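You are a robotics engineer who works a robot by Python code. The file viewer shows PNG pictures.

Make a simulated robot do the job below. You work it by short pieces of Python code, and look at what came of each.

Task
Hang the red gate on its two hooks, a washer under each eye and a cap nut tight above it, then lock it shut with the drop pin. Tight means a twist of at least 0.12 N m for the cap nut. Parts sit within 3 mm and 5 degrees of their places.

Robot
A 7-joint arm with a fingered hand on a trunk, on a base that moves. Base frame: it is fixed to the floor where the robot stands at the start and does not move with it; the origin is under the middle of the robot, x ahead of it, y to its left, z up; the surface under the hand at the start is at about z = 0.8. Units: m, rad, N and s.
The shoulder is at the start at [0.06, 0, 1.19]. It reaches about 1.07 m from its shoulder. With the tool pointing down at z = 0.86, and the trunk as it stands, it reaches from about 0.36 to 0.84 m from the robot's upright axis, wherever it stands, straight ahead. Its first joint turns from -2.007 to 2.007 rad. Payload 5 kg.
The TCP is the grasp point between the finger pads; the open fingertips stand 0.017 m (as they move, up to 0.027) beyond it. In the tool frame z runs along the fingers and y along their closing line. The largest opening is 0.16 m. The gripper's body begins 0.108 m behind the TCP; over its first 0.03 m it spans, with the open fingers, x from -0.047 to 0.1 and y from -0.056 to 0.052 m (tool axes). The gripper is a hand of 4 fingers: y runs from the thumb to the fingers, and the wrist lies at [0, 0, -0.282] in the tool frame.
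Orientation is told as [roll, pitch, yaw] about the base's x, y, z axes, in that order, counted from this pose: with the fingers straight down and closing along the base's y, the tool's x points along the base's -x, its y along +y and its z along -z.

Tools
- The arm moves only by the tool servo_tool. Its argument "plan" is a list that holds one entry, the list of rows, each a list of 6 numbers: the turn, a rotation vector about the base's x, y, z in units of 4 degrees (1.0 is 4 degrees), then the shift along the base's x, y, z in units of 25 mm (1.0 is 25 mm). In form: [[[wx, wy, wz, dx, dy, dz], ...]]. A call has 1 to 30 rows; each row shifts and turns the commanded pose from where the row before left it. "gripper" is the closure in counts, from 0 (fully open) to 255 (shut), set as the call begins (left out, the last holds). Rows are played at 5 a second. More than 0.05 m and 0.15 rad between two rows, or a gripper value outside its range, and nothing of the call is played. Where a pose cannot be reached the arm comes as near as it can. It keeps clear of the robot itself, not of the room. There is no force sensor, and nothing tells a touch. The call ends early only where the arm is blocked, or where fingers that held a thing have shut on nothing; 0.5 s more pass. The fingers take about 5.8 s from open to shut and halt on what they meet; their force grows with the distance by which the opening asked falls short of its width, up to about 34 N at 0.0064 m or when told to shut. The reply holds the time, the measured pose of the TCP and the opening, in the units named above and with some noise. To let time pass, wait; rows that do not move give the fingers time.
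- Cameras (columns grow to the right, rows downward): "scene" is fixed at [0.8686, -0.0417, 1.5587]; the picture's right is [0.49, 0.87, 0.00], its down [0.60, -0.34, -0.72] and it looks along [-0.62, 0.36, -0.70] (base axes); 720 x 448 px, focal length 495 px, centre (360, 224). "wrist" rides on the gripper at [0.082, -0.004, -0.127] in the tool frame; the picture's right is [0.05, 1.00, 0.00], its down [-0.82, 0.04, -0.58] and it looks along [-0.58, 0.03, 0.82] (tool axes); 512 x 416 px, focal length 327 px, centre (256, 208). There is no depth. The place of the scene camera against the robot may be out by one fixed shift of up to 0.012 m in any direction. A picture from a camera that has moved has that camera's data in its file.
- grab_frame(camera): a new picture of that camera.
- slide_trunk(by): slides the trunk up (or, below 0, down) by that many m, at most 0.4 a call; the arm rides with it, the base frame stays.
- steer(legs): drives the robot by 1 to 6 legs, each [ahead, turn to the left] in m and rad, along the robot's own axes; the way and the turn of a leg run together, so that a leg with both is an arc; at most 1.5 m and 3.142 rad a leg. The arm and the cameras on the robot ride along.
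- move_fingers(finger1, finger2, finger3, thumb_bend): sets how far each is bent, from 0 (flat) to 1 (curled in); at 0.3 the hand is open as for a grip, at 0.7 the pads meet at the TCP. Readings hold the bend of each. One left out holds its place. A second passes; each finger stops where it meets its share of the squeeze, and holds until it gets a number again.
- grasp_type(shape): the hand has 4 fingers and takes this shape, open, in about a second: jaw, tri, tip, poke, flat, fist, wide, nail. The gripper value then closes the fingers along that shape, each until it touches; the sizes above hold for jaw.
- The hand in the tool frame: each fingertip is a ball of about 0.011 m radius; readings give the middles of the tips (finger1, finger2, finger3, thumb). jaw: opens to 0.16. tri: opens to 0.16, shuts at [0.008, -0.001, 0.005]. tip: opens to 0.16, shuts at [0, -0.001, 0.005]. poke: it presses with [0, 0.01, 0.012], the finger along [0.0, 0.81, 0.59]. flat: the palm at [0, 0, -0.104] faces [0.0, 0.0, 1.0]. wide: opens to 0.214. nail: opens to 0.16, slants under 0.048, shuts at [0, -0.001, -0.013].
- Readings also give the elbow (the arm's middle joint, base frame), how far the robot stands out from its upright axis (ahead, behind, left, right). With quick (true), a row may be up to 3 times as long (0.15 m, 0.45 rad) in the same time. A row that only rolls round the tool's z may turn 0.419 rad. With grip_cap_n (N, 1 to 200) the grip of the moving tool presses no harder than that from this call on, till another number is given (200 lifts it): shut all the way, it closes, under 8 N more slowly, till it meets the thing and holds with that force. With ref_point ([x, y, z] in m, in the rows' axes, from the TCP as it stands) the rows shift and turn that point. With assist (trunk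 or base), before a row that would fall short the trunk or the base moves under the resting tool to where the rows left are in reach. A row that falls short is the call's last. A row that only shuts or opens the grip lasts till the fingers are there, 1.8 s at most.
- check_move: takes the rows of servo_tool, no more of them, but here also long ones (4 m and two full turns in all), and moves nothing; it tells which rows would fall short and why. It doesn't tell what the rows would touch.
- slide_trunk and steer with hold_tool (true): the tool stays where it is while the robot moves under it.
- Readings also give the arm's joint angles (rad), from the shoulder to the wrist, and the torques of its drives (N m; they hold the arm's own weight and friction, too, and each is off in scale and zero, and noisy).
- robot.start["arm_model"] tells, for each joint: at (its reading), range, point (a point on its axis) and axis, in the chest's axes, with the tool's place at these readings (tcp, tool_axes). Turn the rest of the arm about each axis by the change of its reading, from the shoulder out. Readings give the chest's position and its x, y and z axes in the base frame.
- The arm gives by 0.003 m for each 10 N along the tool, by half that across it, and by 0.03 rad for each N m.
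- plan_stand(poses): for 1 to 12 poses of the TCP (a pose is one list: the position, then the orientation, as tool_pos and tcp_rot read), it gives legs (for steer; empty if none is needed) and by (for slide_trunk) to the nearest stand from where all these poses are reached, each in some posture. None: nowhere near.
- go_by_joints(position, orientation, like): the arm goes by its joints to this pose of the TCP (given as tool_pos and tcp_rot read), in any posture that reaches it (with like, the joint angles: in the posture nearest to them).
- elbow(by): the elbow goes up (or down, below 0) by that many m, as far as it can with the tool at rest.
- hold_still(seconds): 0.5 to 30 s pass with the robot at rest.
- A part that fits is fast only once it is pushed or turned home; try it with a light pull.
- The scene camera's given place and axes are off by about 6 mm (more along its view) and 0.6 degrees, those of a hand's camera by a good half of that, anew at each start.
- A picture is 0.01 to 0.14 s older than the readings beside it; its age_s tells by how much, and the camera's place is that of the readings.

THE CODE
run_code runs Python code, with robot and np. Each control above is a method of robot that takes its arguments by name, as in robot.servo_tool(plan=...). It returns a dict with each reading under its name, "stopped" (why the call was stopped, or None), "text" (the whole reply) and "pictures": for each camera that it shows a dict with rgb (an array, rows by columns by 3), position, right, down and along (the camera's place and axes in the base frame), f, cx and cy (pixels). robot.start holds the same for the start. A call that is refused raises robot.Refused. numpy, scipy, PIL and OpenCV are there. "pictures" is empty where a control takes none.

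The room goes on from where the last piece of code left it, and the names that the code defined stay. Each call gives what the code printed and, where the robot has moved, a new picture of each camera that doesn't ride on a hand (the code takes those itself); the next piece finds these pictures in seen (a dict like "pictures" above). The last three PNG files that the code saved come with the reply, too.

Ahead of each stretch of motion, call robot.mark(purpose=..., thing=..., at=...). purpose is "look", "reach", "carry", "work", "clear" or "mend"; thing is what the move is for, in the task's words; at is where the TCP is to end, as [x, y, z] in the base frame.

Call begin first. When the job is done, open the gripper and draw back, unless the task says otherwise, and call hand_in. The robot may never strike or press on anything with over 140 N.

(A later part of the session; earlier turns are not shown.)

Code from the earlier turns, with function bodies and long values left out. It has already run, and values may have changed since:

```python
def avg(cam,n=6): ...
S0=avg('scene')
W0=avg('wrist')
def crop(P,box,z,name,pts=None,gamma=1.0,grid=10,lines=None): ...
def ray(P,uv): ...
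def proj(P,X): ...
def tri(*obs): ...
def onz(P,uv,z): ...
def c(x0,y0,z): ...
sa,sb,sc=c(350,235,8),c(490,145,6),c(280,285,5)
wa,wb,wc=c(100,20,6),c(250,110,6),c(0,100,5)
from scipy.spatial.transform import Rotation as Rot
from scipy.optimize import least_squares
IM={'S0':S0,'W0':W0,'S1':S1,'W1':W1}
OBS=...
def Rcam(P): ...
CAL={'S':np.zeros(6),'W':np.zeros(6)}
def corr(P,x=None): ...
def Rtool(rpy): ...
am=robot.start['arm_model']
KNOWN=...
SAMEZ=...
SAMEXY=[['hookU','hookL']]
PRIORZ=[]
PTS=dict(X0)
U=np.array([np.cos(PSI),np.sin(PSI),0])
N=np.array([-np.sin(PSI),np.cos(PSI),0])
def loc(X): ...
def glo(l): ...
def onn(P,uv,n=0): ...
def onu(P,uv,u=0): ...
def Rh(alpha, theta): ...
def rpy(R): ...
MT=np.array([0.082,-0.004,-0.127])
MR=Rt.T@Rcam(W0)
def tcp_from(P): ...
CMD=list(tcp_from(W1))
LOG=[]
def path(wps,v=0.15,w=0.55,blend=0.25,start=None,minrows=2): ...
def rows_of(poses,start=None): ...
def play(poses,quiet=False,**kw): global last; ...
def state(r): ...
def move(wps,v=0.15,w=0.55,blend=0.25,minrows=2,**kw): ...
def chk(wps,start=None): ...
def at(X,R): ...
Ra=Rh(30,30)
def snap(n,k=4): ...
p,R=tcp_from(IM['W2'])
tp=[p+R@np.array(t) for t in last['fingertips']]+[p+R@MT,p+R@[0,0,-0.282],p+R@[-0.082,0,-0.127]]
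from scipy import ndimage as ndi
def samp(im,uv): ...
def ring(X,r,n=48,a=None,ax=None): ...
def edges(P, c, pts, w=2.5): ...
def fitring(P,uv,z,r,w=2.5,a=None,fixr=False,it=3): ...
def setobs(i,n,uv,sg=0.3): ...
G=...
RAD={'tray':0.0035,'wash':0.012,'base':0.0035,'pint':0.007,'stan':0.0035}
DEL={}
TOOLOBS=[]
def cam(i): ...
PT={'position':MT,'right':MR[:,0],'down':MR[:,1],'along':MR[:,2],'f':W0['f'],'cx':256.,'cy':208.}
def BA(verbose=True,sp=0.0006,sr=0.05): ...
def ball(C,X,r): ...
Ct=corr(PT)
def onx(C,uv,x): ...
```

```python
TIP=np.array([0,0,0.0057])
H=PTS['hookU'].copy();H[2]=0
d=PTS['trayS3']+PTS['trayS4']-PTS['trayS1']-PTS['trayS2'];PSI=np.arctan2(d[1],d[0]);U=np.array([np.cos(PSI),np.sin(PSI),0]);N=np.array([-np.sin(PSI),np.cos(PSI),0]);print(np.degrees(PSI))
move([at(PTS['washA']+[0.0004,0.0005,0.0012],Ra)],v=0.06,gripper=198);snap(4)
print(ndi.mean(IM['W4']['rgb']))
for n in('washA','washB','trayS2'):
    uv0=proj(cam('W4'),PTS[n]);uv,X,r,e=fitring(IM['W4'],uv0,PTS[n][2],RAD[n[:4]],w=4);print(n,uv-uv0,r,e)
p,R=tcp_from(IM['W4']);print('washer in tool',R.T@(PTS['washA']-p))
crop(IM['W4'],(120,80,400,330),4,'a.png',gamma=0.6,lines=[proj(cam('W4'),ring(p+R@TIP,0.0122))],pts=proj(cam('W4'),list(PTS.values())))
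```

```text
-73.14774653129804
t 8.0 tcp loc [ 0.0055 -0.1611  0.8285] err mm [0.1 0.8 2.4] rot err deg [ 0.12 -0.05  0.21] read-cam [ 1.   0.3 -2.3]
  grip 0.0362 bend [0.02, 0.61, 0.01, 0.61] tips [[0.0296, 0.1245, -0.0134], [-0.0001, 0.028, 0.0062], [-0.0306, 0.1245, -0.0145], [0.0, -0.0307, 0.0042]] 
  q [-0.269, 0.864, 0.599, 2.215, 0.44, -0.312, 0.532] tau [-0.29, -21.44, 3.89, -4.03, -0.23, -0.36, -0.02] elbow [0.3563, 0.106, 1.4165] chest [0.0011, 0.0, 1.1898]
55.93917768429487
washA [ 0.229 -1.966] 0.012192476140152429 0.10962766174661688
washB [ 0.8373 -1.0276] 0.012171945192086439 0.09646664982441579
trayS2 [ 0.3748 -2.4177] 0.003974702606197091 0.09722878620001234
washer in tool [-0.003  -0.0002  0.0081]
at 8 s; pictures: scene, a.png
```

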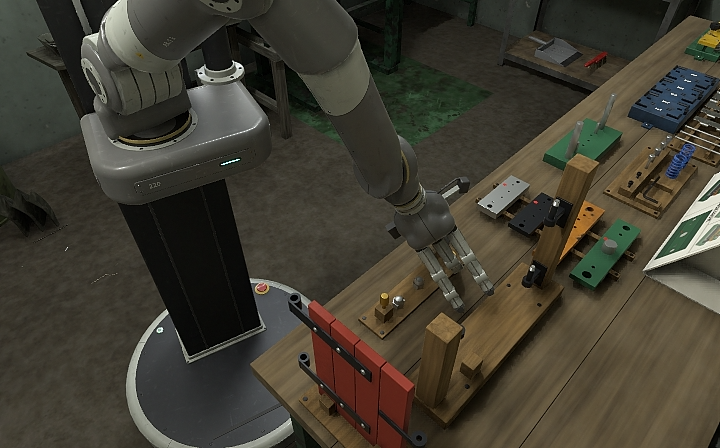

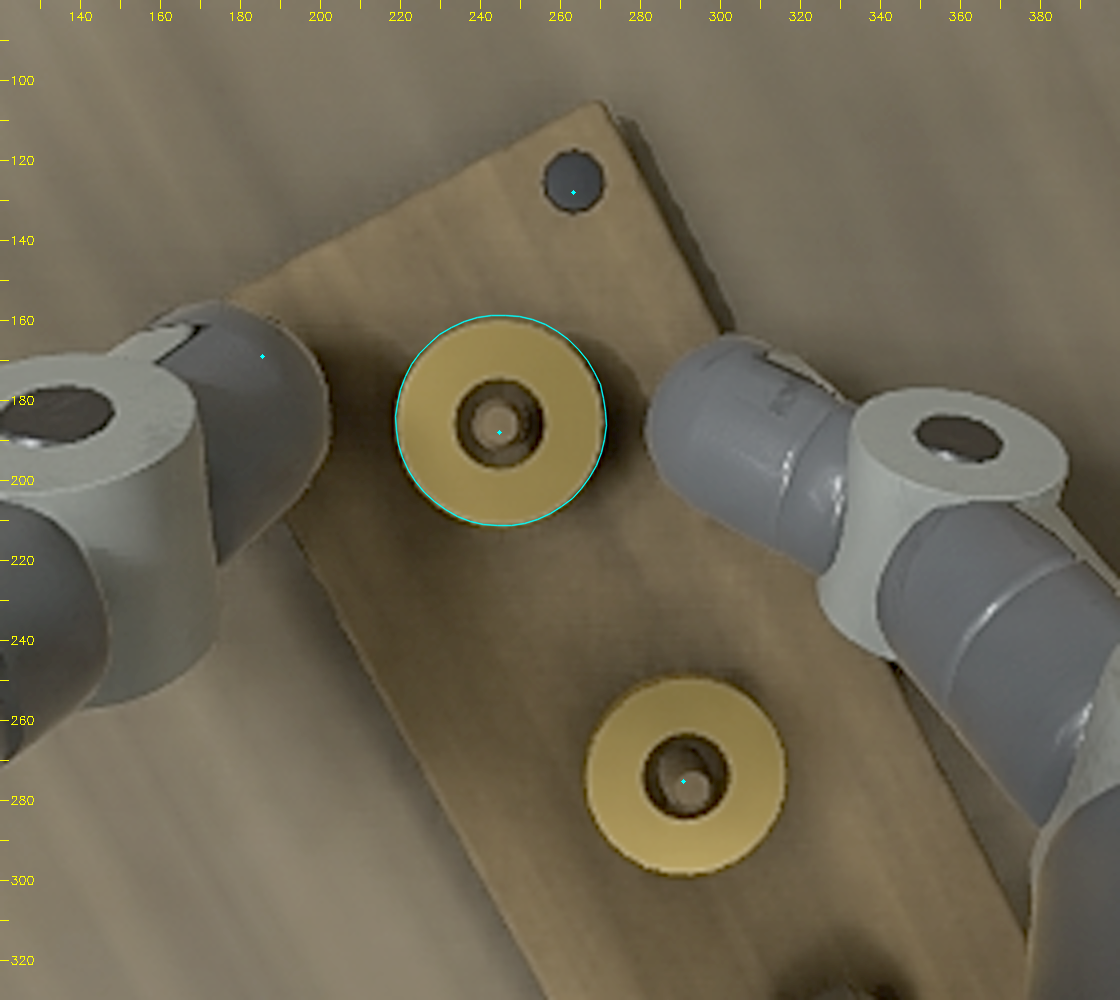

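```python
AMp=np.array(am['point']);AMa=np.array(am['axis']);AMa/=np.linalg.norm(AMa,axis=1)[:,None];AMq=np.array(am['at'])
def fk(q,chest=(0.0012,0.0002,1.1897),CR=np.eye(3),full=False):
    R=np.eye(3);t=np.zeros(3);P=[];A=[]
    for i in range(7):
        P.append(CR@(R@AMp[i]+t)+chest);A.append(CR@R@AMa[i])
        Q=Rot.from_rotvec(AMa[i]*(q[i]-AMq[i])).as_matrix()
        t=R@(AMp[i]-Q@AMp[i])+t;R=R@Q
    p=CR@(R@np.array(am['tcp'])+t)+chest;RR=CR@R@np.array(am['tool_axes']).T
    return (p,RR,np.array(P),np.array(A)) if full else (p,RR)
for r,P,cm in LOG:
    print('fk',((fk(r['joint angles'])[0]-cm[0])*1000).round(1),'cam',((tcp_from(P)[0]-cm[0])*1000).round(1),'read',((r['tool_pos']-cm[0])*1000).round(1),r['chest axes'])
def addrings(i,names,w=4):
    for n in names:
        uv0=proj(cam(i),PTS[n]);uv,X,r,e=fitring(IM[i],uv0,PTS[n][2],RAD[n[:4]],w=w);print(i,n,(uv-uv0).round(1),round(r*1000,2),round(e,2));setobs(i,n,uv,0.25)
RAD.update(tray=0.004,base=0.004,stan=0.004,wash=0.0122,pint=0.0061)
addrings('W4',['washA','washB','trayS2'])
TOOLOBS[:]=[(np.array([0,0.031,0.0067]),(312.3,186.5),1.0),(np.array([0,-0.0332,0.0044]),(171,183),1.2)]
BA(['wash','hook','trayS2'],sp=0.001)
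def tcp_true(i):
    C=cam(i);Ct=corr(PT);R=C['_R']@Ct['_R'].T;return C['position']-R@Ct['position'],R
p,R=tcp_true('W4');print('tipmid-washer',p+R@TIP-PTS['washA'],p-CMD[0])
```

```text
fk [ 3.5 -0.6  0.1] cam [ 0.6 -0.4  0.9] read [ 2.6  0.4 -1.1] [[1.0, 0.0, 0.0001], [0.0, 1.0, 0.0001], [-0.0001, -0.0001, 1.0]]
fk [ 1.7  0.  -0.4] cam [-0.6 -1.1 -1.5] read [ 0.5  0.  -0.4] [[1.0, 0.0, 0.0], [0.0, 1.0, -0.0002], [0.0, 0.0002, 1.0]]
fk [1.9 0.8 1.5] cam [0.1 0.8 2.4] read [1.1 1.1 0.1] [[1.0, 0.0, 0.0002], [0.0, 1.0, 0.0001], [-0.0002, -0.0001, 1.0]]
W4 washA [ 0.2 -2. ] 12.2 0.1
W4 washB [ 0.8 -1. ] 12.17 0.09
W4 trayS2 [ 0.4 -2.4] 3.97 0.1
cost 16.38979197771939 n 90
S [ 0.0025 -0.0029  0.0079 -0.0042 -0.0172 -0.0083] [0.0033 0.0033 0.0029 0.0036 0.0035 0.0033]
W [0.0042 0.0016 0.0054 0.0034 0.0038 0.0054] [0.0006 0.0005 0.0011 0.0024 0.0026 0.0039]
{'W0': [-0.4, 0.2, 0.1], 'W2': [0.5, -0.6, -0.1], 'W3': [0.1, 0.8, 0.6], 'W4': [-0.1, -0.5, -0.7]}
hookL [0.5163 0.4859 0.9106] [-0.0001 -0.      0.9106] [1.  0.9 1.7] {'S0': (0.1, 0.2), 'W0': (0.1, 0.1), 'W2': (0.0, 0.3)}
hookU [0.5163 0.4859 1.06  ] [-0.0001 -0.      1.06  ] [1.  0.9 1.4] {'S0': (0.1, -0.3), 'W0': (0.1, -0.3)}
trayS2 [0.3788 0.463  0.8083] [-0.0181 -0.1382  0.8083] [0.7 0.7 1.9] {'S0': (-0.3, -0.1), 'W0': (-0.0, 0.0), 'W2': (-0.0, -0.1), 'W3': (0.1, -0.1), 'W4': (0.0, 0.0)}
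washA [0.3641 0.4354 0.8198] [ 0.004  -0.1603  0.8198] [0.7 0.7 1.8] {'S0': (0.0, 0.0), 'W0': (-0.1, -0.1), 'W2': (-0.0, 0.0), 'W3': (-0.0, -0.1), 'W4': (0.0, 0.0)}
washB [0.3781 0.3895 0.8198] [ 0.0521 -0.1602  0.8198] [0.7 0.7 1.8] {'S0': (0.1, -0.0), 'W0': (-0.0, 0.0), 'W2': (0.1, -0.1), 'W3': (0.1, 0.1), 'W4': (-0.1, -0.0)}
tipmid-washer [0.0002 0.0006 0.0031] [-0.      0.0003  0.0017]
at 8 s; pictures: none, as the robot has not moved
```

```python
move([(CMD[0]+[0,-0.0002,-0.0025],Ra)],v=0.02);snap(5)
addrings('W5',['washA','washB','trayS2'])
BA(['wash'],sp=0.001)
p,R=tcp_true('W5');print('tipmid-washer',p+R@TIP-PTS['washA'],p-CMD[0],fk(last['joint angles'])[0]-CMD[0])
crop(IM['W5'],(120,80,400,330),4,'a.png',gamma=0.6,lines=[proj(cam('W5'),ring(p+R@TIP,0.0122))])
```

```text
t 8.9 tcp loc [ 0.0043 -0.1622  0.8268] err mm [-1.3  1.8  3.2] rot err deg [ 0.23 -0.28  0.36] read-cam [ 1.9 -0.6 -1.1]
  grip 0.0376 bend [0.02, 0.61, 0.01, 0.61] tips [[0.0296, 0.1245, -0.0134], [-0.0001, 0.028, 0.0062], [-0.0306, 0.1245, -0.0145], [0.0008, -0.0319, 0.0039]] 
  q [-0.267, 0.867, 0.6, 2.217, 0.436, -0.321, 0.534] tau [-0.58, -19.99, 1.93, -2.08, 0.11, 0.17, 0.05] elbow [0.3604, 0.1054, 1.4142] chest [0.0009, -0.0001, 1.1897]
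W5 washA [-2.4 -2.6] 12.02 0.1
W5 washB [-2.3 -2.7] 12.03 0.1
W5 trayS2 [-2.3 -2.4] 3.92 0.1
cost 17.424253697568293 n 96
S [ 0.0023 -0.0031  0.0081 -0.0044 -0.0169 -0.0082] [0.0033 0.0033 0.0028 0.0036 0.0035 0.0033]
W [0.0042 0.0017 0.0054 0.004  0.0038 0.0059] [0.0006 0.0005 0.0011 0.0024 0.0026 0.0039]
{'W0': [-0.4, 0.4, 0.1], 'W2': [0.3, -0.4, -0.1], 'W3': [-0.1, 1.2, 0.5], 'W4': [-0.3, -0.2, -0.8], 'W5': [0.6, -1.0, 0.2]}
washA [0.3639 0.4357 0.8195] [ 0.0037 -0.1603  0.8195] [0.6 0.6 1.7] {'S0': (0.0, 0.0), 'W0': (-0.1, -0.1), 'W2': (-0.0, 0.0), 'W3': (-0.0, -0.1), 'W4': (0.0, 0.0), 'W5': (0.0, -0.0)}
washB [0.3779 0.3898 0.8195] [ 0.0517 -0.1603  0.8195] [0.7 0.6 1.7] {'S0': (0.1, -0.0), 'W0': (-0.0, 0.0), 'W2': (0.1, -0.1), 'W3': (0.1, 0.1), 'W4': (-0.0, -0.0), 'W5': (-0.0, 0.0)}
tipmid-washer [-0.0003  0.0006  0.0026] [-0.0006  0.0008  0.0034] [0.0023 0.0007 0.0033]
at 9 s; pictures: scene, a.png
```

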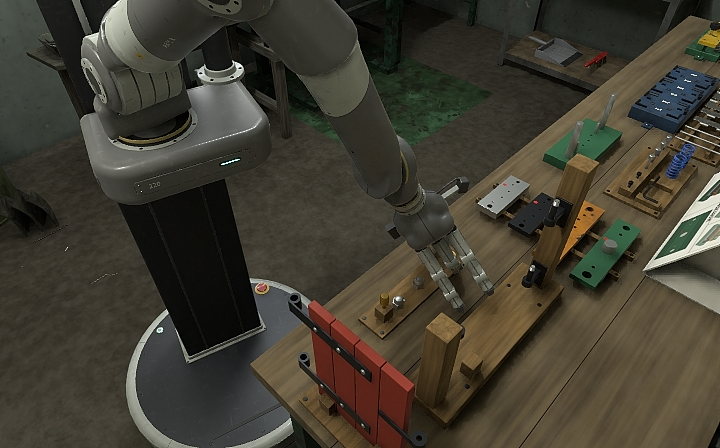

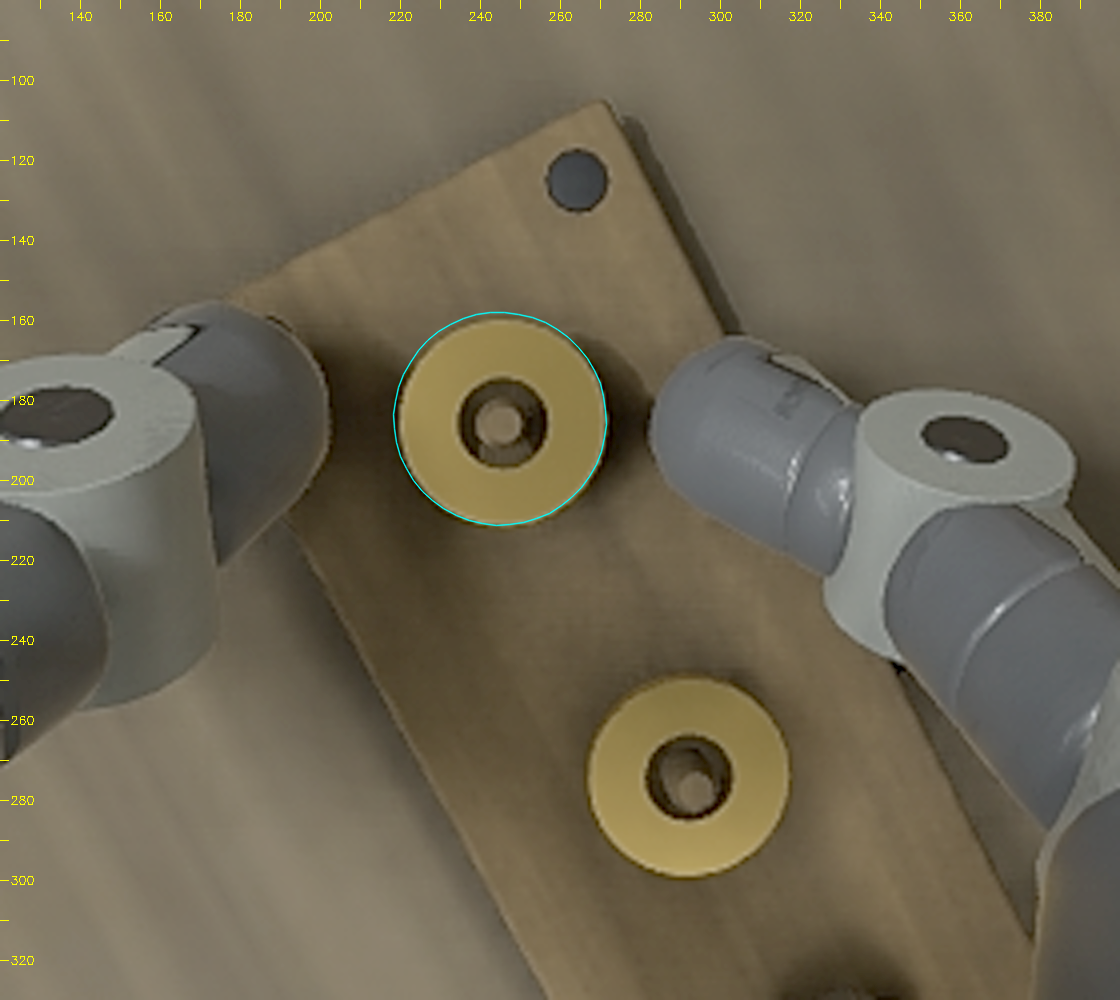

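```python
q=(CMD[0]+[0,0,0.002],Ra)
play([q,q,q,q,q,q],gripper=255,grip_cap_n=10);snap(6)
p,R=tcp_from(IM['W6'])
crop(IM['W6'],(120,80,400,330),4,'a.png',gamma=0.6,lines=[proj(cam('W6'),ring(p+R@TIP,0.0122))])
```

```text
t 10.6 tcp loc [ 0.0074 -0.1599  0.8278] err mm [ 1.8 -0.5  2.2] rot err deg [ 0.21 -0.31  0.04] read-cam [ 0.  -0.9 -0.5]
  grip 0.0243 bend [0.02, 0.67, 0.02, 0.61] tips [[0.0296, 0.1245, -0.0134], [0.0002, 0.0177, 0.0072], [-0.0306, 0.1245, -0.0145], [-0.0004, -0.0334, 0.0048]] 
  q [-0.267, 0.864, 0.599, 2.218, 0.438, -0.319, 0.534] tau [-2.05, -21.14, 4.35, -2.08, -0.16, 0.26, 0.05] elbow [0.3539, 0.1015, 1.4168] chest [0.0012, -0.0002, 1.1897]
at 11 s; pictures: scene, a.png
```

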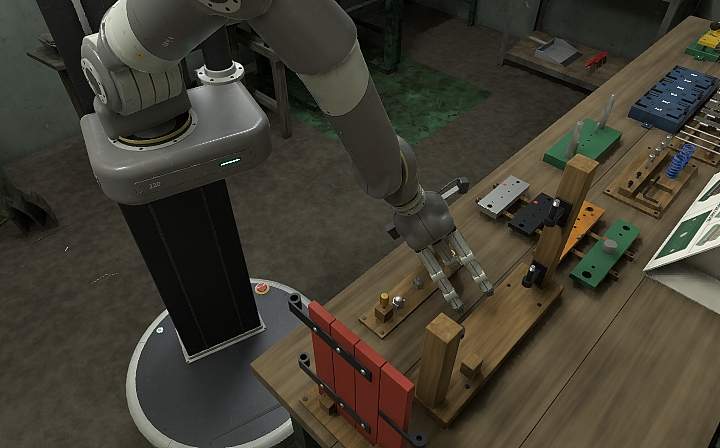

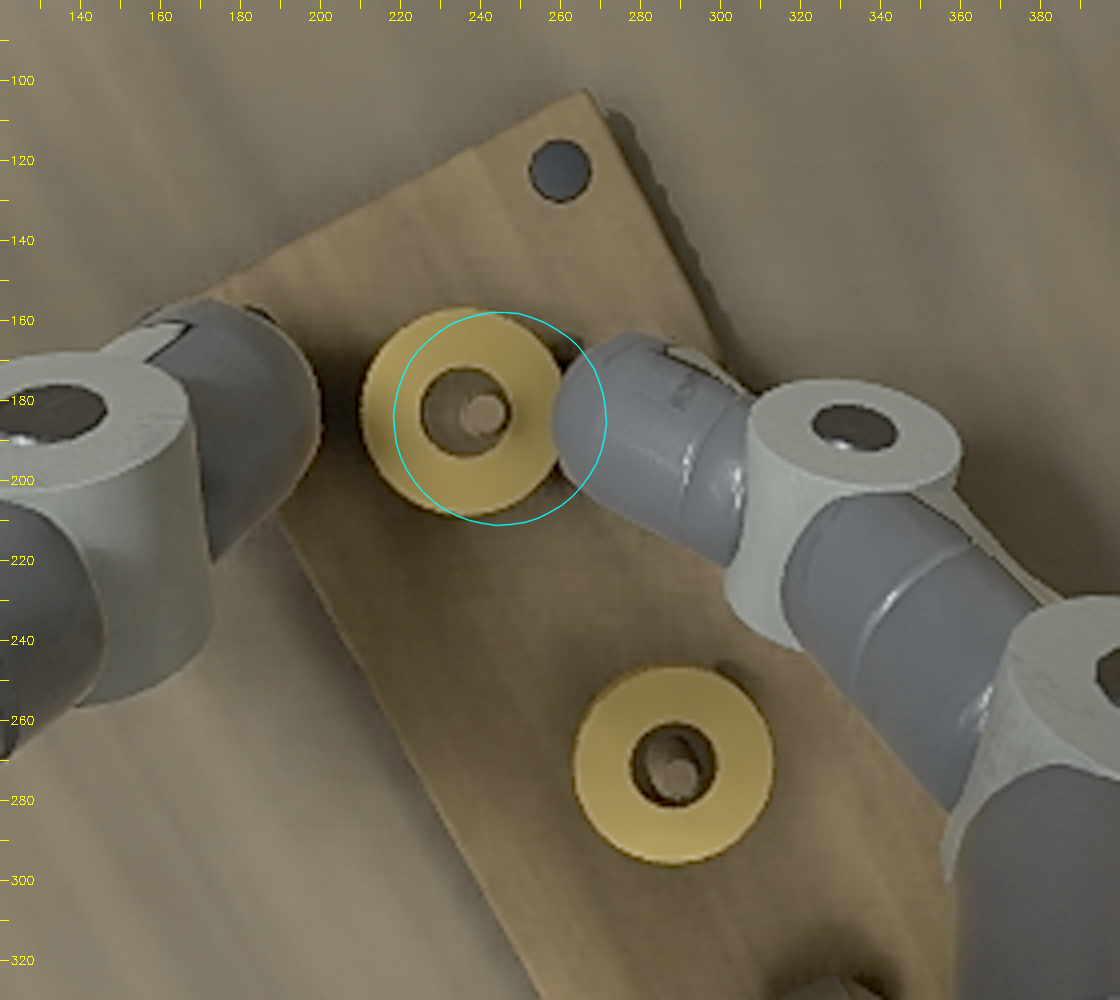

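```python
q=(CMD[0]+[0,0,0.002],Ra)
play([q,q,q,q]);snap(7)
p,R=tcp_from(IM['W7'])
crop(IM['W7'],(120,80,400,330),4,'a.png',gamma=0.6,lines=[proj(cam('W7'),ring(p+R@TIP,0.0122))])
crop(IM['S7'],(410,225,510,320),8,'b.png',gamma=0.6)
```

```text
STOPPED t: 12.5
tool_pos: [0.3672, 0.4309, 0.8273]
tcp_rot: [0.0, 0.525, -1.803]
grip_width: 0.0184
shape: tip
bend: [0.13, 0.68, 0.11, 0.63]
fingertips: [[0.03, 0.1116, -0.0046], [-0.0004, 0.0146, 0.0063], [-0.0299, 0.1118, -0.0038], [-0.0006, -0.0246, 0.0033]]
joint angles: [-0.265, 0.86, 0.597, 2.217, 0.44, -0.307, 0.532]
joint torques: [-2.07, -23.23, 6.51, -3.23, -0.47, 0.14, -0.1]
elbow: [0.3596, 0.102, 1.4181]
joints allow a turn about the tool's z of: [3.491, -6.109]
trunk travel left (down, up): [-0.799, 0.191]
robot x, y, heading: [-0.0025, 0.0019, 0.002]
stands out: [0.497, 0.302, 0.459, 0.345]
chest position: [0.0015, 0.0002, 1.1897]
chest axes: [[1.0, 0.0001, -0.0002], [-0.0001, 1.0, 0.0], [0.0002, 0.0, 1.0]]
stopped in row 4: the held thing left the tool; the commanded pose is now the measured one
t 12.5 tcp loc [ 0.0066 -0.1585  0.8288] err mm [2.9 0.7 1.2] rot err deg [0.04 0.01 0.04] read-cam [ 0.7 -2.6 -1.5]
  grip 0.0184 bend [0.13, 0.68, 0.11, 0.63] tips [[0.03, 0.1116, -0.0046], [-0.0004, 0.0146, 0.0063], [-0.0299, 0.1118, -0.0038], [-0.0006, -0.0246, 0.0033]] 
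  q [-0.265, 0.86, 0.597, 2.217, 0.44, -0.307, 0.532] tau [-2.07, -23.23, 6.51, -3.23, -0.47, 0.14, -0.1] elbow [0.3596, 0.102, 1.4181] chest [0.0015, 0.0002, 1.1897]
at 12 s; pictures: scene, a.png, b.png
```

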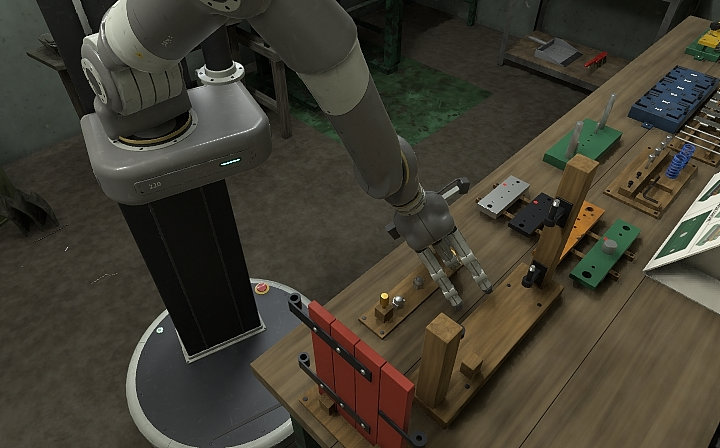

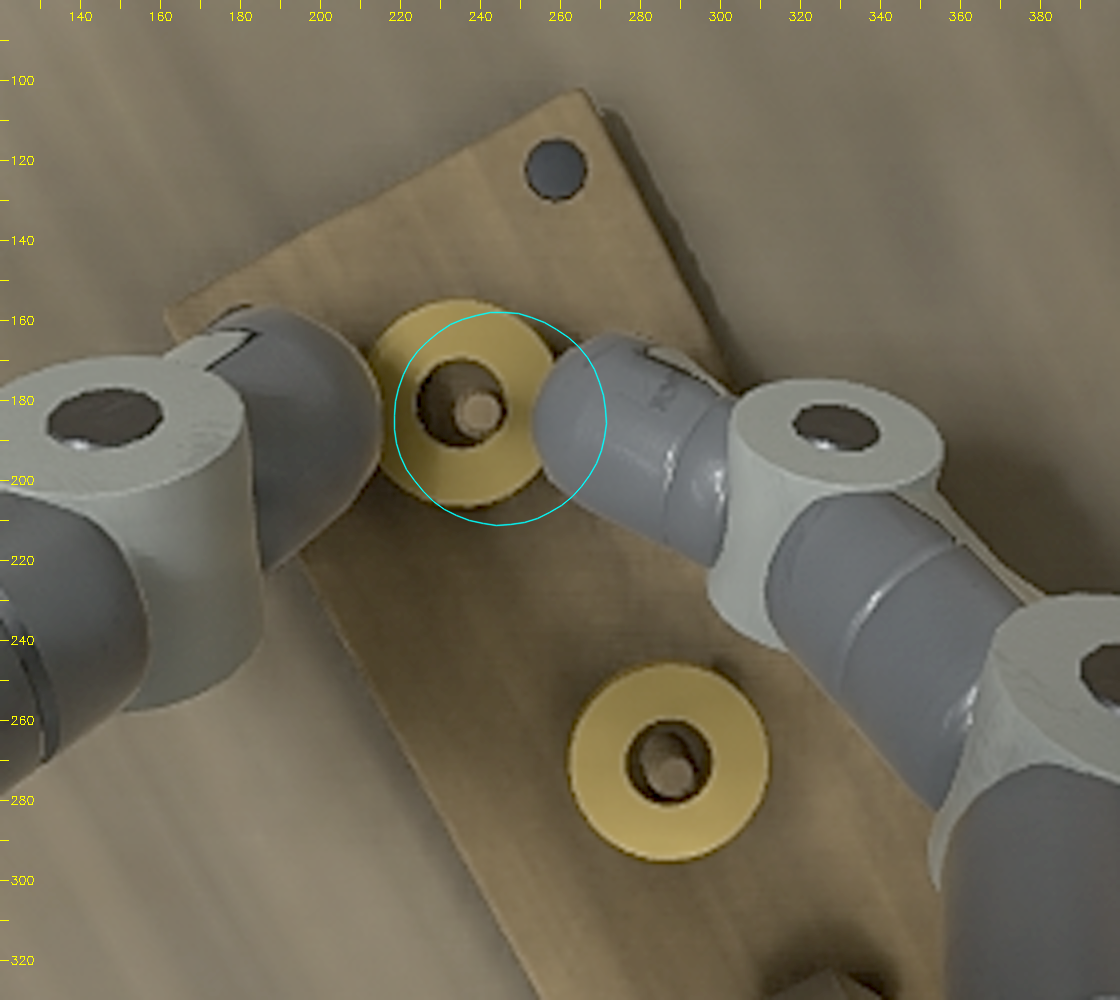

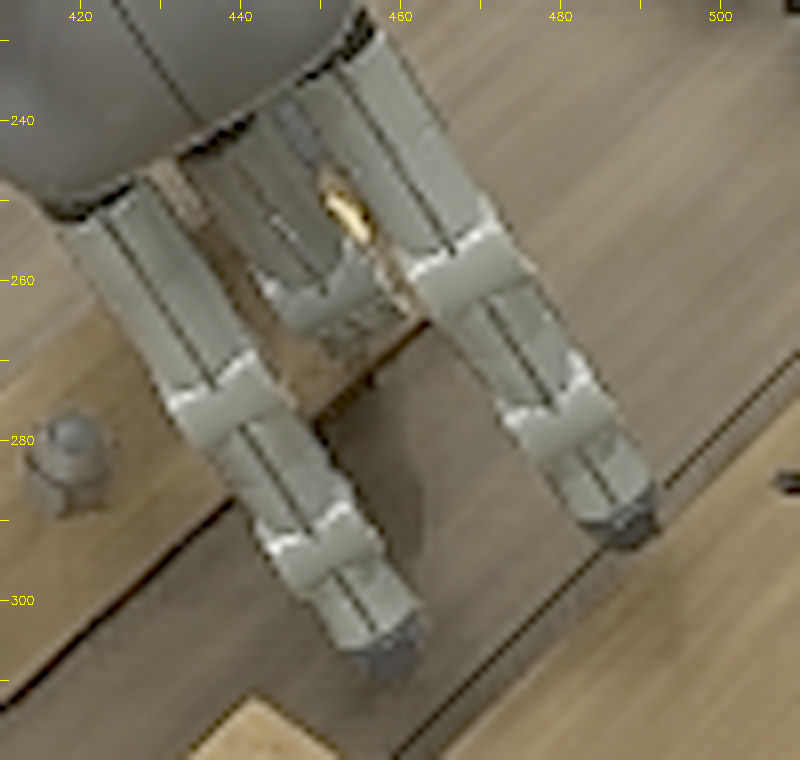

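```python
addrings('W7',['washB','trayS2'],w=6);BA(False,sp=0.001)
p,R=tcp_true('W7');print(p-CMD[0]);CMD[0]=p
robot.mark(purpose='carry',thing='washer',at=[float(v) for v in at(glo([0,0,1.03]),Rh(10,30))[0]])
move([(CMD[0]+[0,0,0.005],Ra)],v=0.02);snap(8)
p,R=tcp_from(IM['W8'])
crop(IM['W8'],(120,80,400,330),4,'a.png',gamma=0.6)
```

```text
W7 washB [ 2.2 -3.6] 12.1 0.09
W7 trayS2 [ 2.  -4.2] 3.97 0.1
cost 19.230103198389138 n 100
S [ 0.0025 -0.0033  0.0083 -0.0047 -0.0167 -0.0087] [0.0033 0.0033 0.0027 0.0036 0.0035 0.0033]
W [0.0042 0.0017 0.0056 0.0039 0.0044 0.006 ] [0.0005 0.0005 0.0011 0.0023 0.0026 0.0039]
{'W0': [-0.3, 0.4, 0.1], 'W2': [0.4, -0.1, -0.1], 'W3': [0.2, 1.5, 0.6], 'W4': [-0.0, 0.1, -0.7], 'W5': [0.9, -0.7, 0.4], 'W7': [-1.1, -1.4, -0.4]}
[ 0.0018 -0.0007  0.0008]
t 13.6 tcp loc [ 0.0088 -0.1593  0.8333] err mm [ 0.9 -1.  -0.1] rot err deg [ 0.01 -0.1  -0.11] read-cam [-1.3 -0.1 -1.2]
  grip 0.015 bend [0.16, 0.71, 0.11, 0.64] tips [[0.0305, 0.1081, -0.0037], [-0.0008, 0.0095, 0.0043], [-0.0298, 0.1124, -0.0059], [-0.0006, -0.0216, 0.0024]] 
  q [-0.267, 0.845, 0.599, 2.222, 0.443, -0.3, 0.532] tau [-2.87, -22.09, 6.42, -2.98, -0.42, 0.33, -0.09] elbow [0.3552, 0.1007, 1.4215] chest [0.0016, 0.0002, 1.1896]
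at 14 s; pictures: scene, a.png
```

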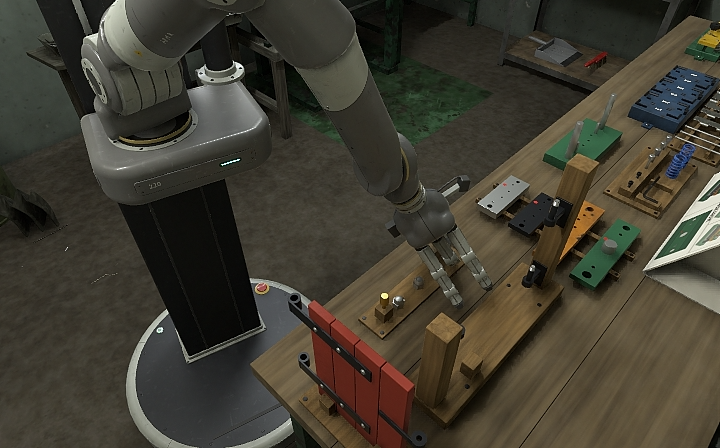

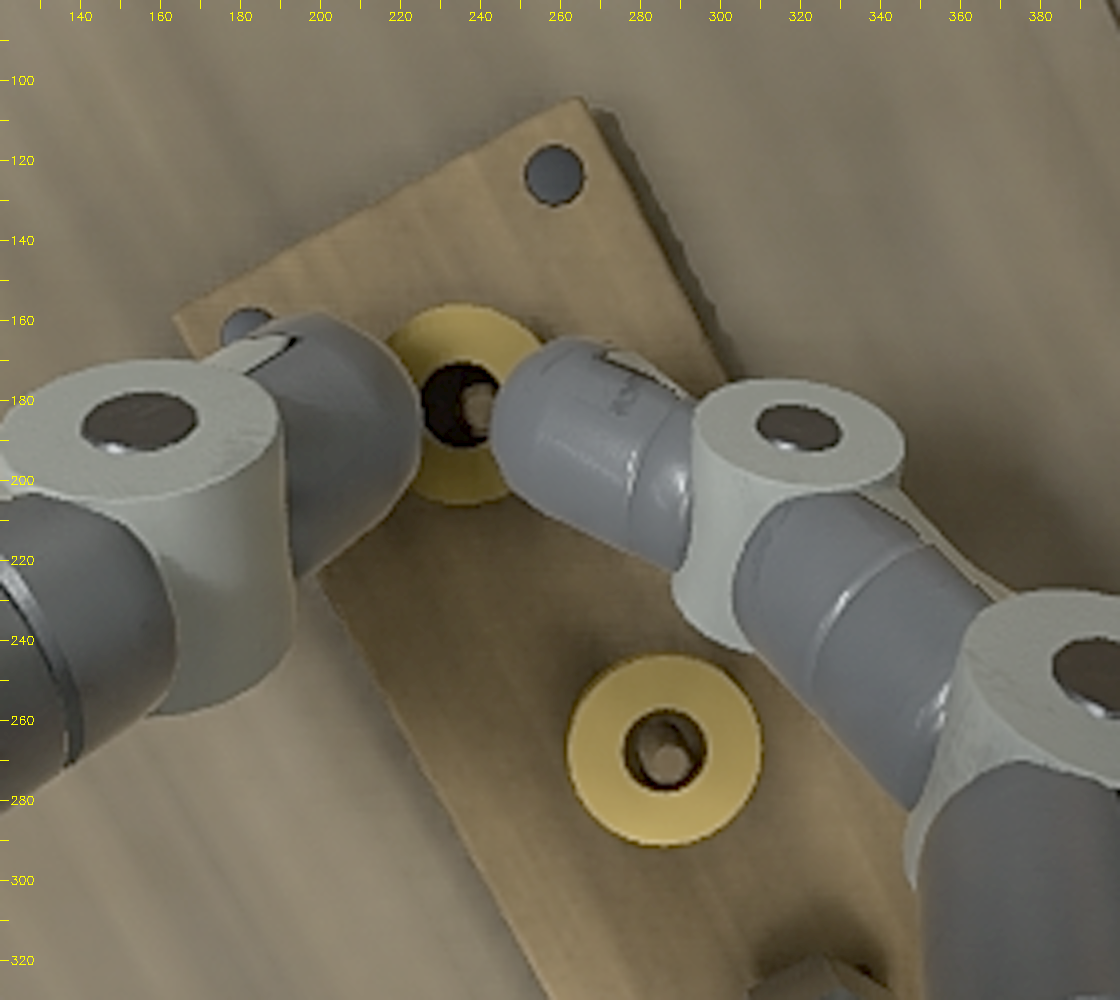

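```python
w4=c(120,80,4)
addrings('W8',['washB','trayS2'],w=6)
setobs('W4','trayC2',w4(598,99),0.5);setobs('W7','trayC2',w4(578,87),0.5);setobs('W8','trayC2',w4(577,96),0.5);setobs('W3','trayC2',(526/2,231/2),0.7);setobs('W2','trayC2',(200+257/4,120+25/4),0.7);setobs('S0','trayC2',sa(959,186),0.7);setobs('W0','trayC2',wa(1068,316),0.7)
setobs('W7','trayC1',w4(162,314),0.5);setobs('W8','trayC1',w4(172,316),0.5);setobs('W2','trayC1',(200+33/4,120+24/4),0.7);setobs('S0','trayC1',sa(770,72),0.7);setobs('W0','trayC1',wa(1020,72),0.7)
SAMEZ.append(['trayC1','trayC2'])
BA(['tray','wash'],sp=0.001)
for i in('W3','W4','W5','W7','W8'):
    p,R=tcp_true(i);print(i,loc(p+R@TIP))
crop(IM['W2'],(275,150,375,230),10,'a.png',gamma=0.8)
crop(IM['W8'],(150,140,300,230),7,'b.png',gamma=0.6)
crop(IM['S2'],(480,160,550,230),12,'c.png',gamma=0.6)
def wrench(r,r0):
    p,R,P,A=fk(r['joint angles'],full=True)
    J=np.array([np.r_[np.cross(A[i],p-P[i]),A[i]] for i in range(7)])
    sg=np.array([1,1,1,1,.2,.2,.06])
    return np.linalg.lstsq(J/sg[:,None],-(np.array(r['joint torques'])-r0['joint torques'])/sg,rcond=None)[0]
for k in range(2,len(LOG)): print(k,wrench(LOG[k][0],LOG[1][0]))
```

```text
W8 washB [2.2 1.3] 12.08 0.1
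W8 trayS2 [2.4 1.3] 3.97 0.1
cost 22.549753622930385 n 124
S [ 0.0025 -0.0031  0.0079 -0.0047 -0.0169 -0.0087] [0.0033 0.0033 0.0027 0.0035 0.0035 0.0032]
W [0.0042 0.0017 0.0056 0.0036 0.0042 0.0057] [0.0005 0.0005 0.0011 0.0023 0.0026 0.0039]
{'W0': [-0.3, 0.4, 0.1], 'W2': [0.6, -0.2, -0.0], 'W3': [0.3, 1.3, 0.7], 'W4': [0.1, -0.1, -0.7], 'W5': [1.1, -0.9, 0.4], 'W7': [-0.9, -1.6, -0.4], 'W8': [-0.8, 0.7, -0.0]}
trayC1 [0.3271 0.4554 0.8068] [-0.0259 -0.1899  0.8068] [0.6 0.6 2. ] {'W7': (-0.0, -0.1), 'W8': (-0.1, -0.0), 'W2': (-0.0, 0.2), 'S0': (-0.1, -0.2), 'W0': (-0.4, 0.4)}
trayC2 [0.384  0.473  0.8069] [-0.0262 -0.1304  0.8069] [0.6 0.6 2. ] {'W4': (-0.0, 0.1), 'W7': (0.4, 0.2), 'W8': (-0.0, -0.1), 'W3': (-0.9, -0.5), 'W2': (-0.2, -0.3), 'S0': (-0.0, 0.4), 'W0': (-0.1, 0.1)}
trayS1 [0.3368 0.4506 0.808 ] [-0.0184 -0.182   0.808 ] [0.6 0.6 1.7] {'S0': (0.0, -0.0), 'W0': (-0.1, -0.1), 'W2': (0.1, -0.0), 'W3': (-0.0, 0.0)}
trayS2 [0.3791 0.4634 0.808 ] [-0.0184 -0.1379  0.808 ] [0.5 0.6 1.7] {'S0': (-0.3, -0.1), 'W0': (0.0, 0.0), 'W2': (0.0, -0.1), 'W3': (0.1, -0.1), 'W4': (0.0, 0.0), 'W5': (0.1, -0.0), 'W7': (-0.0, 0.0), 'W8': (-0.1, 0.0)}
trayS3 [0.4078 0.2165 0.808 ] [ 0.2262 -0.182   0.808 ] [1.2 0.9 1.7] {'S0': (0.1, 0.0), 'W0': (-0.1, -0.1), 'W2': (0.0, -0.0)}
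trayS4 [0.4501 0.2294 0.808 ] [ 0.2262 -0.1377  0.808 ] [1.2 0.9 1.7] {'S0': (0.1, 0.0), 'W0': (-0.0, -0.1), 'W2': (0.0, 0.0)}
washA [0.3643 0.4358 0.8195] [ 0.0037 -0.1599  0.8195] [0.5 0.5 1.6] {'S0': (0.0, 0.0), 'W0': (-0.0, -0.1), 'W2': (-0.0, 0.0), 'W3': (-0.0, -0.0), 'W4': (0.0, 0.0), 'W5': (-0.0, -0.0)}
washB [0.3783 0.3899 0.8195] [ 0.0518 -0.1599  0.8195] [0.6 0.6 1.6] {'S0': (0.1, -0.0), 'W0': (0.0, 0.0), 'W2': (0.1, -0.1), 'W3': (0.1, 0.1), 'W4': (-0.0, -0.0), 'W5': (-0.0, 0.0), 'W7': (-0.1, 0.0), 'W8': (0.1, -0.0)}
W3 [ 0.0067 -0.1598  0.8667]
W4 [ 0.0031 -0.1596  0.8229]
W5 [ 0.003  -0.16    0.8222]
W7 [ 0.0054 -0.1584  0.8235]
W8 [ 0.0055 -0.1585  0.8284]
2 [ 0.4388  1.4724  4.5884 -0.5162  0.1473 -0.0481]
3 [ 2.036   3.316   7.1638 -0.0879  0.383   0.2179]
4 [ 4.544   1.9449  2.9446 -0.0428  0.5398  0.3113]
5 [ 3.9468  1.083  -3.0363  0.2739  0.1353 -0.0454]
6 [ 4.3792 -0.8734 -0.0354  0.5861  0.1969  0.0416]
at 14 s; pictures: a.png, b.png, c.png
```

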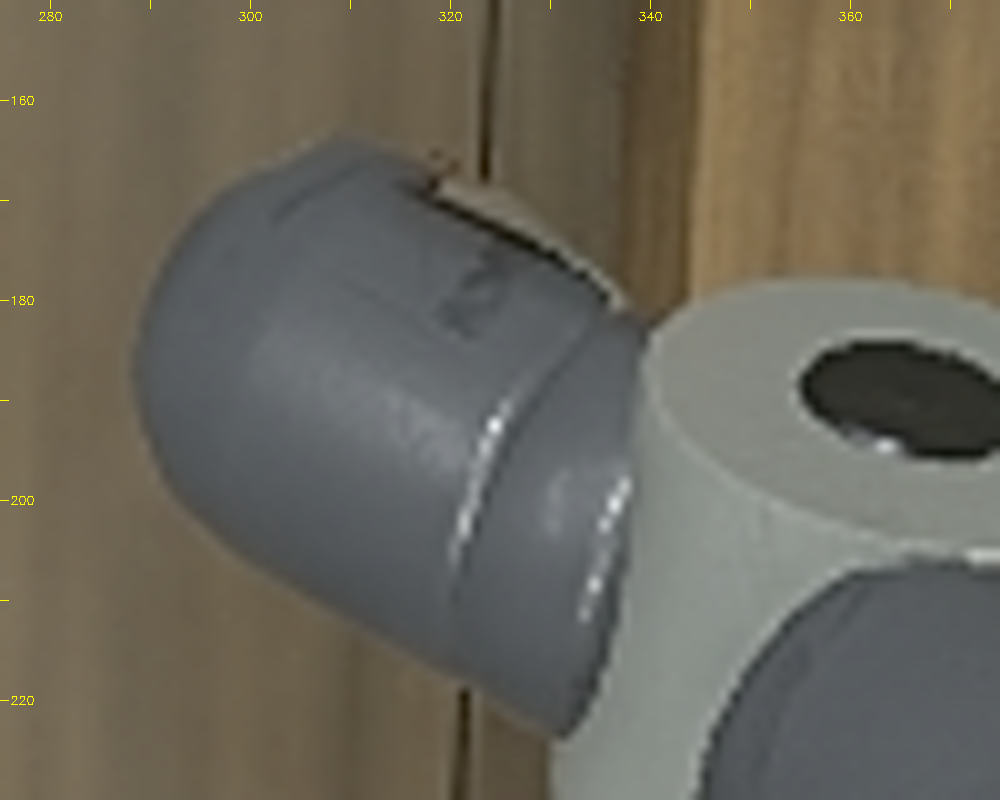

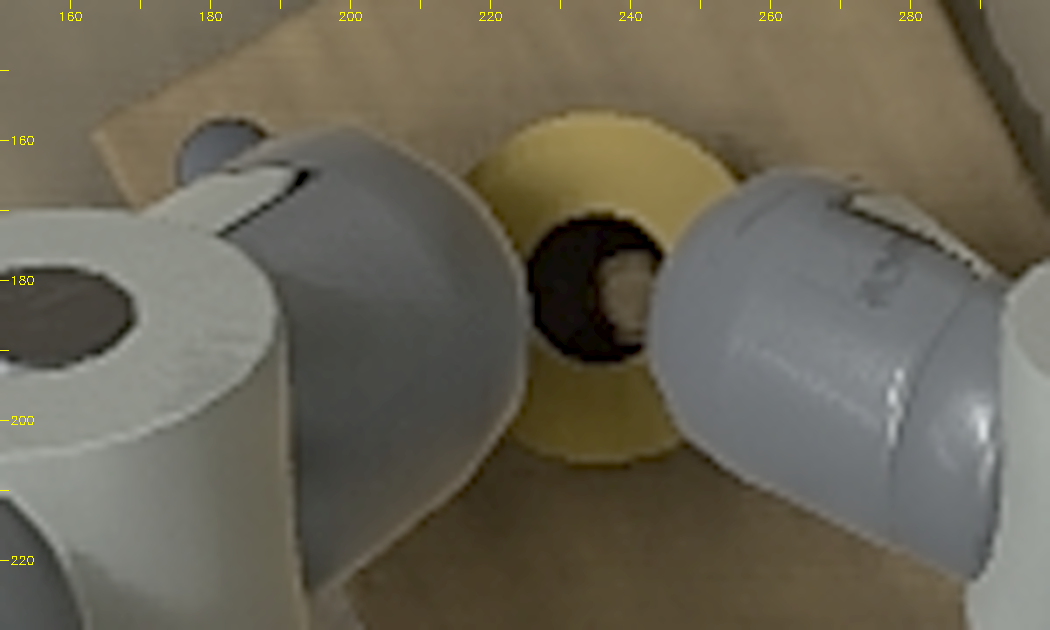

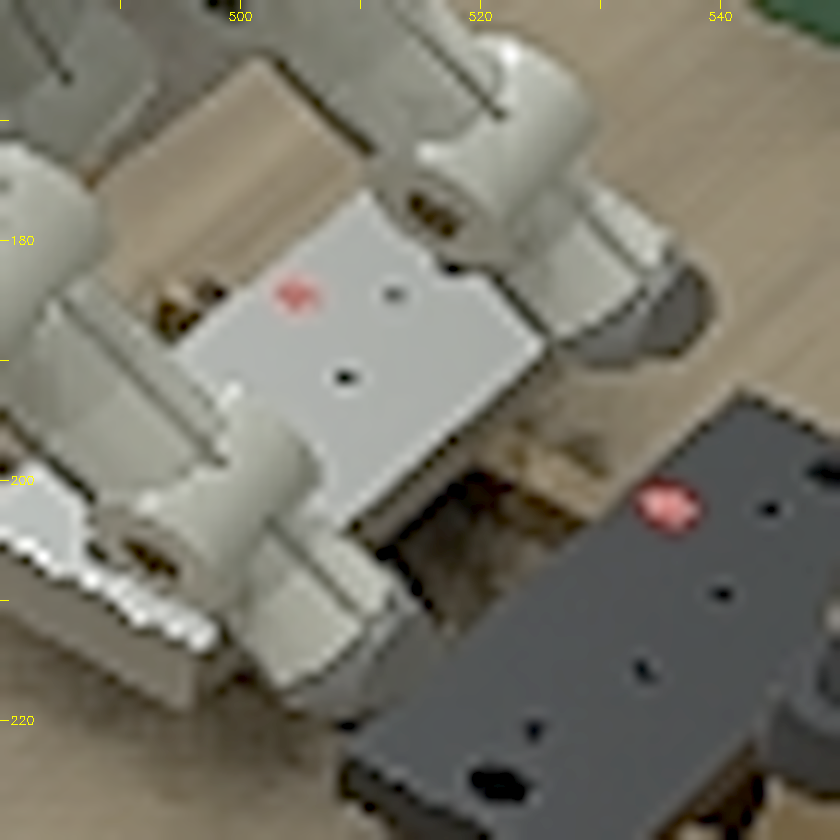

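```python
robot.mark(purpose='mend',thing='washer',at=[float(v) for v in at(PTS['washA'],Rh(45,58))[0]])
q=(CMD[0].copy(),Ra)
play([q]+path([at(PTS['washA']+[0,0,0.05],Ra)],v=0.1),gripper=195,grip_cap_n=5)
r=robot.move_fingers(finger3=1.0);last=r;state(r);snap(9)
crop(IM['W9'],(0,0,512,416),2,'a.png',gamma=0.6,grid=20)
crop(IM['S9'],(370,130,510,310),6,'b.png',gamma=0.6)
```

```text
t 15.9 tcp loc [ 0.0062 -0.1631  0.874 ] err mm [-1.6 -0.5 -0.4] rot err deg [-0.05  0.08 -0.06] read-cam [-0.2  0.3  0.3]
  grip 0.0373 bend [0.02, 0.61, 0.01, 0.61] tips [[0.0305, 0.1252, -0.0154], [0.0006, 0.028, 0.0065], [-0.0295, 0.125, -0.015], [-0.0006, -0.0309, 0.0044]] 
  q [-0.272, 0.721, 0.609, 2.25, 0.468, -0.206, 0.529] tau [-0.68, -23.2, 4.28, -6.11, -0.36, -0.43, -0.06] elbow [0.3209, 0.0991, 1.4577] chest [0.0014, 0.0003, 1.1897]
t 17.2 tcp loc [ 0.0062 -0.1631  0.874 ] err mm [-1.6 -0.5 -0.4] rot err deg [-0.04  0.07 -0.06] read-cam [-0.2  0.2  0.2]
  grip 0.1448 bend [0.02, 0.61, 0.12, 0.61] tips [[0.0305, 0.1252, -0.0154], [0.0006, 0.028, 0.0065], [-0.0299, 0.1132, -0.0063], [-0.0006, -0.0309, 0.0044]] 
  q [-0.272, 0.721, 0.611, 2.25, 0.466, -0.206, 0.529] tau [-0.84, -22.77, 4.58, -5.95, -0.29, -0.49, -0.07] elbow [0.3209, 0.0991, 1.4577] chest [0.0014, 0.0003, 1.1897]
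at 17 s; pictures: scene, a.png, b.png
```

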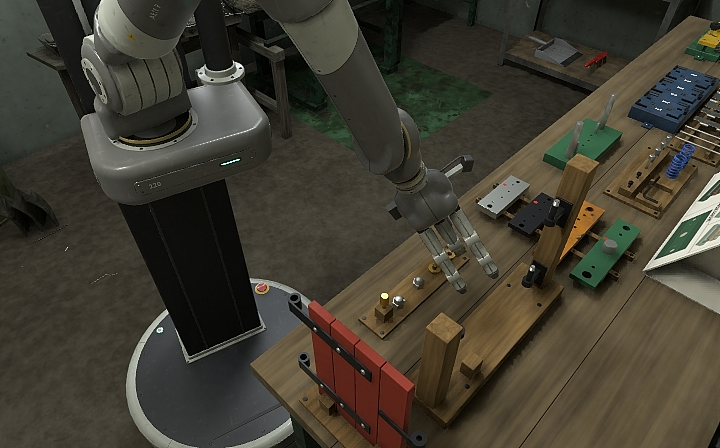

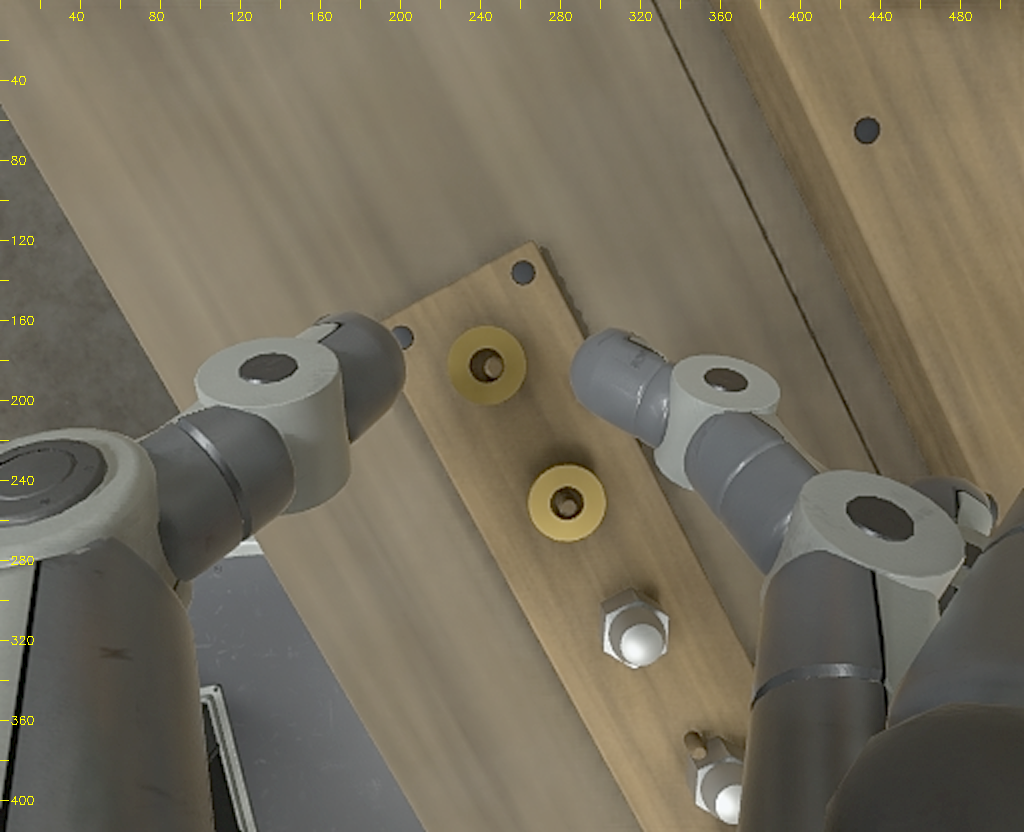

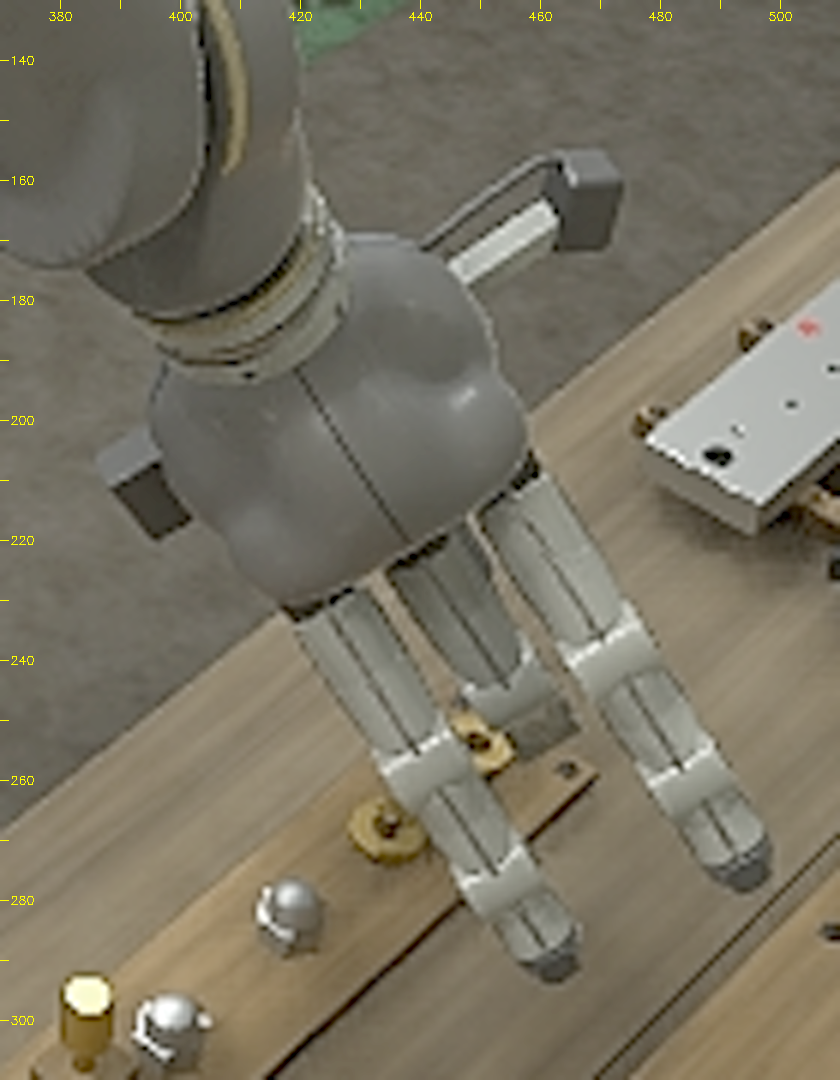

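```python
r=robot.hold_still(seconds=2);print(r['t'],r['bend'],r['fingertips'])
```

```text
19.2 [0.02, 0.61, 0.3, 0.61] [[0.0305, 0.1252, -0.0154], [0.0006, 0.028, 0.0065], [-0.0301, 0.0903, 0.0071], [-0.0006, -0.0309, 0.0044]]
at 19 s; pictures: scene
```

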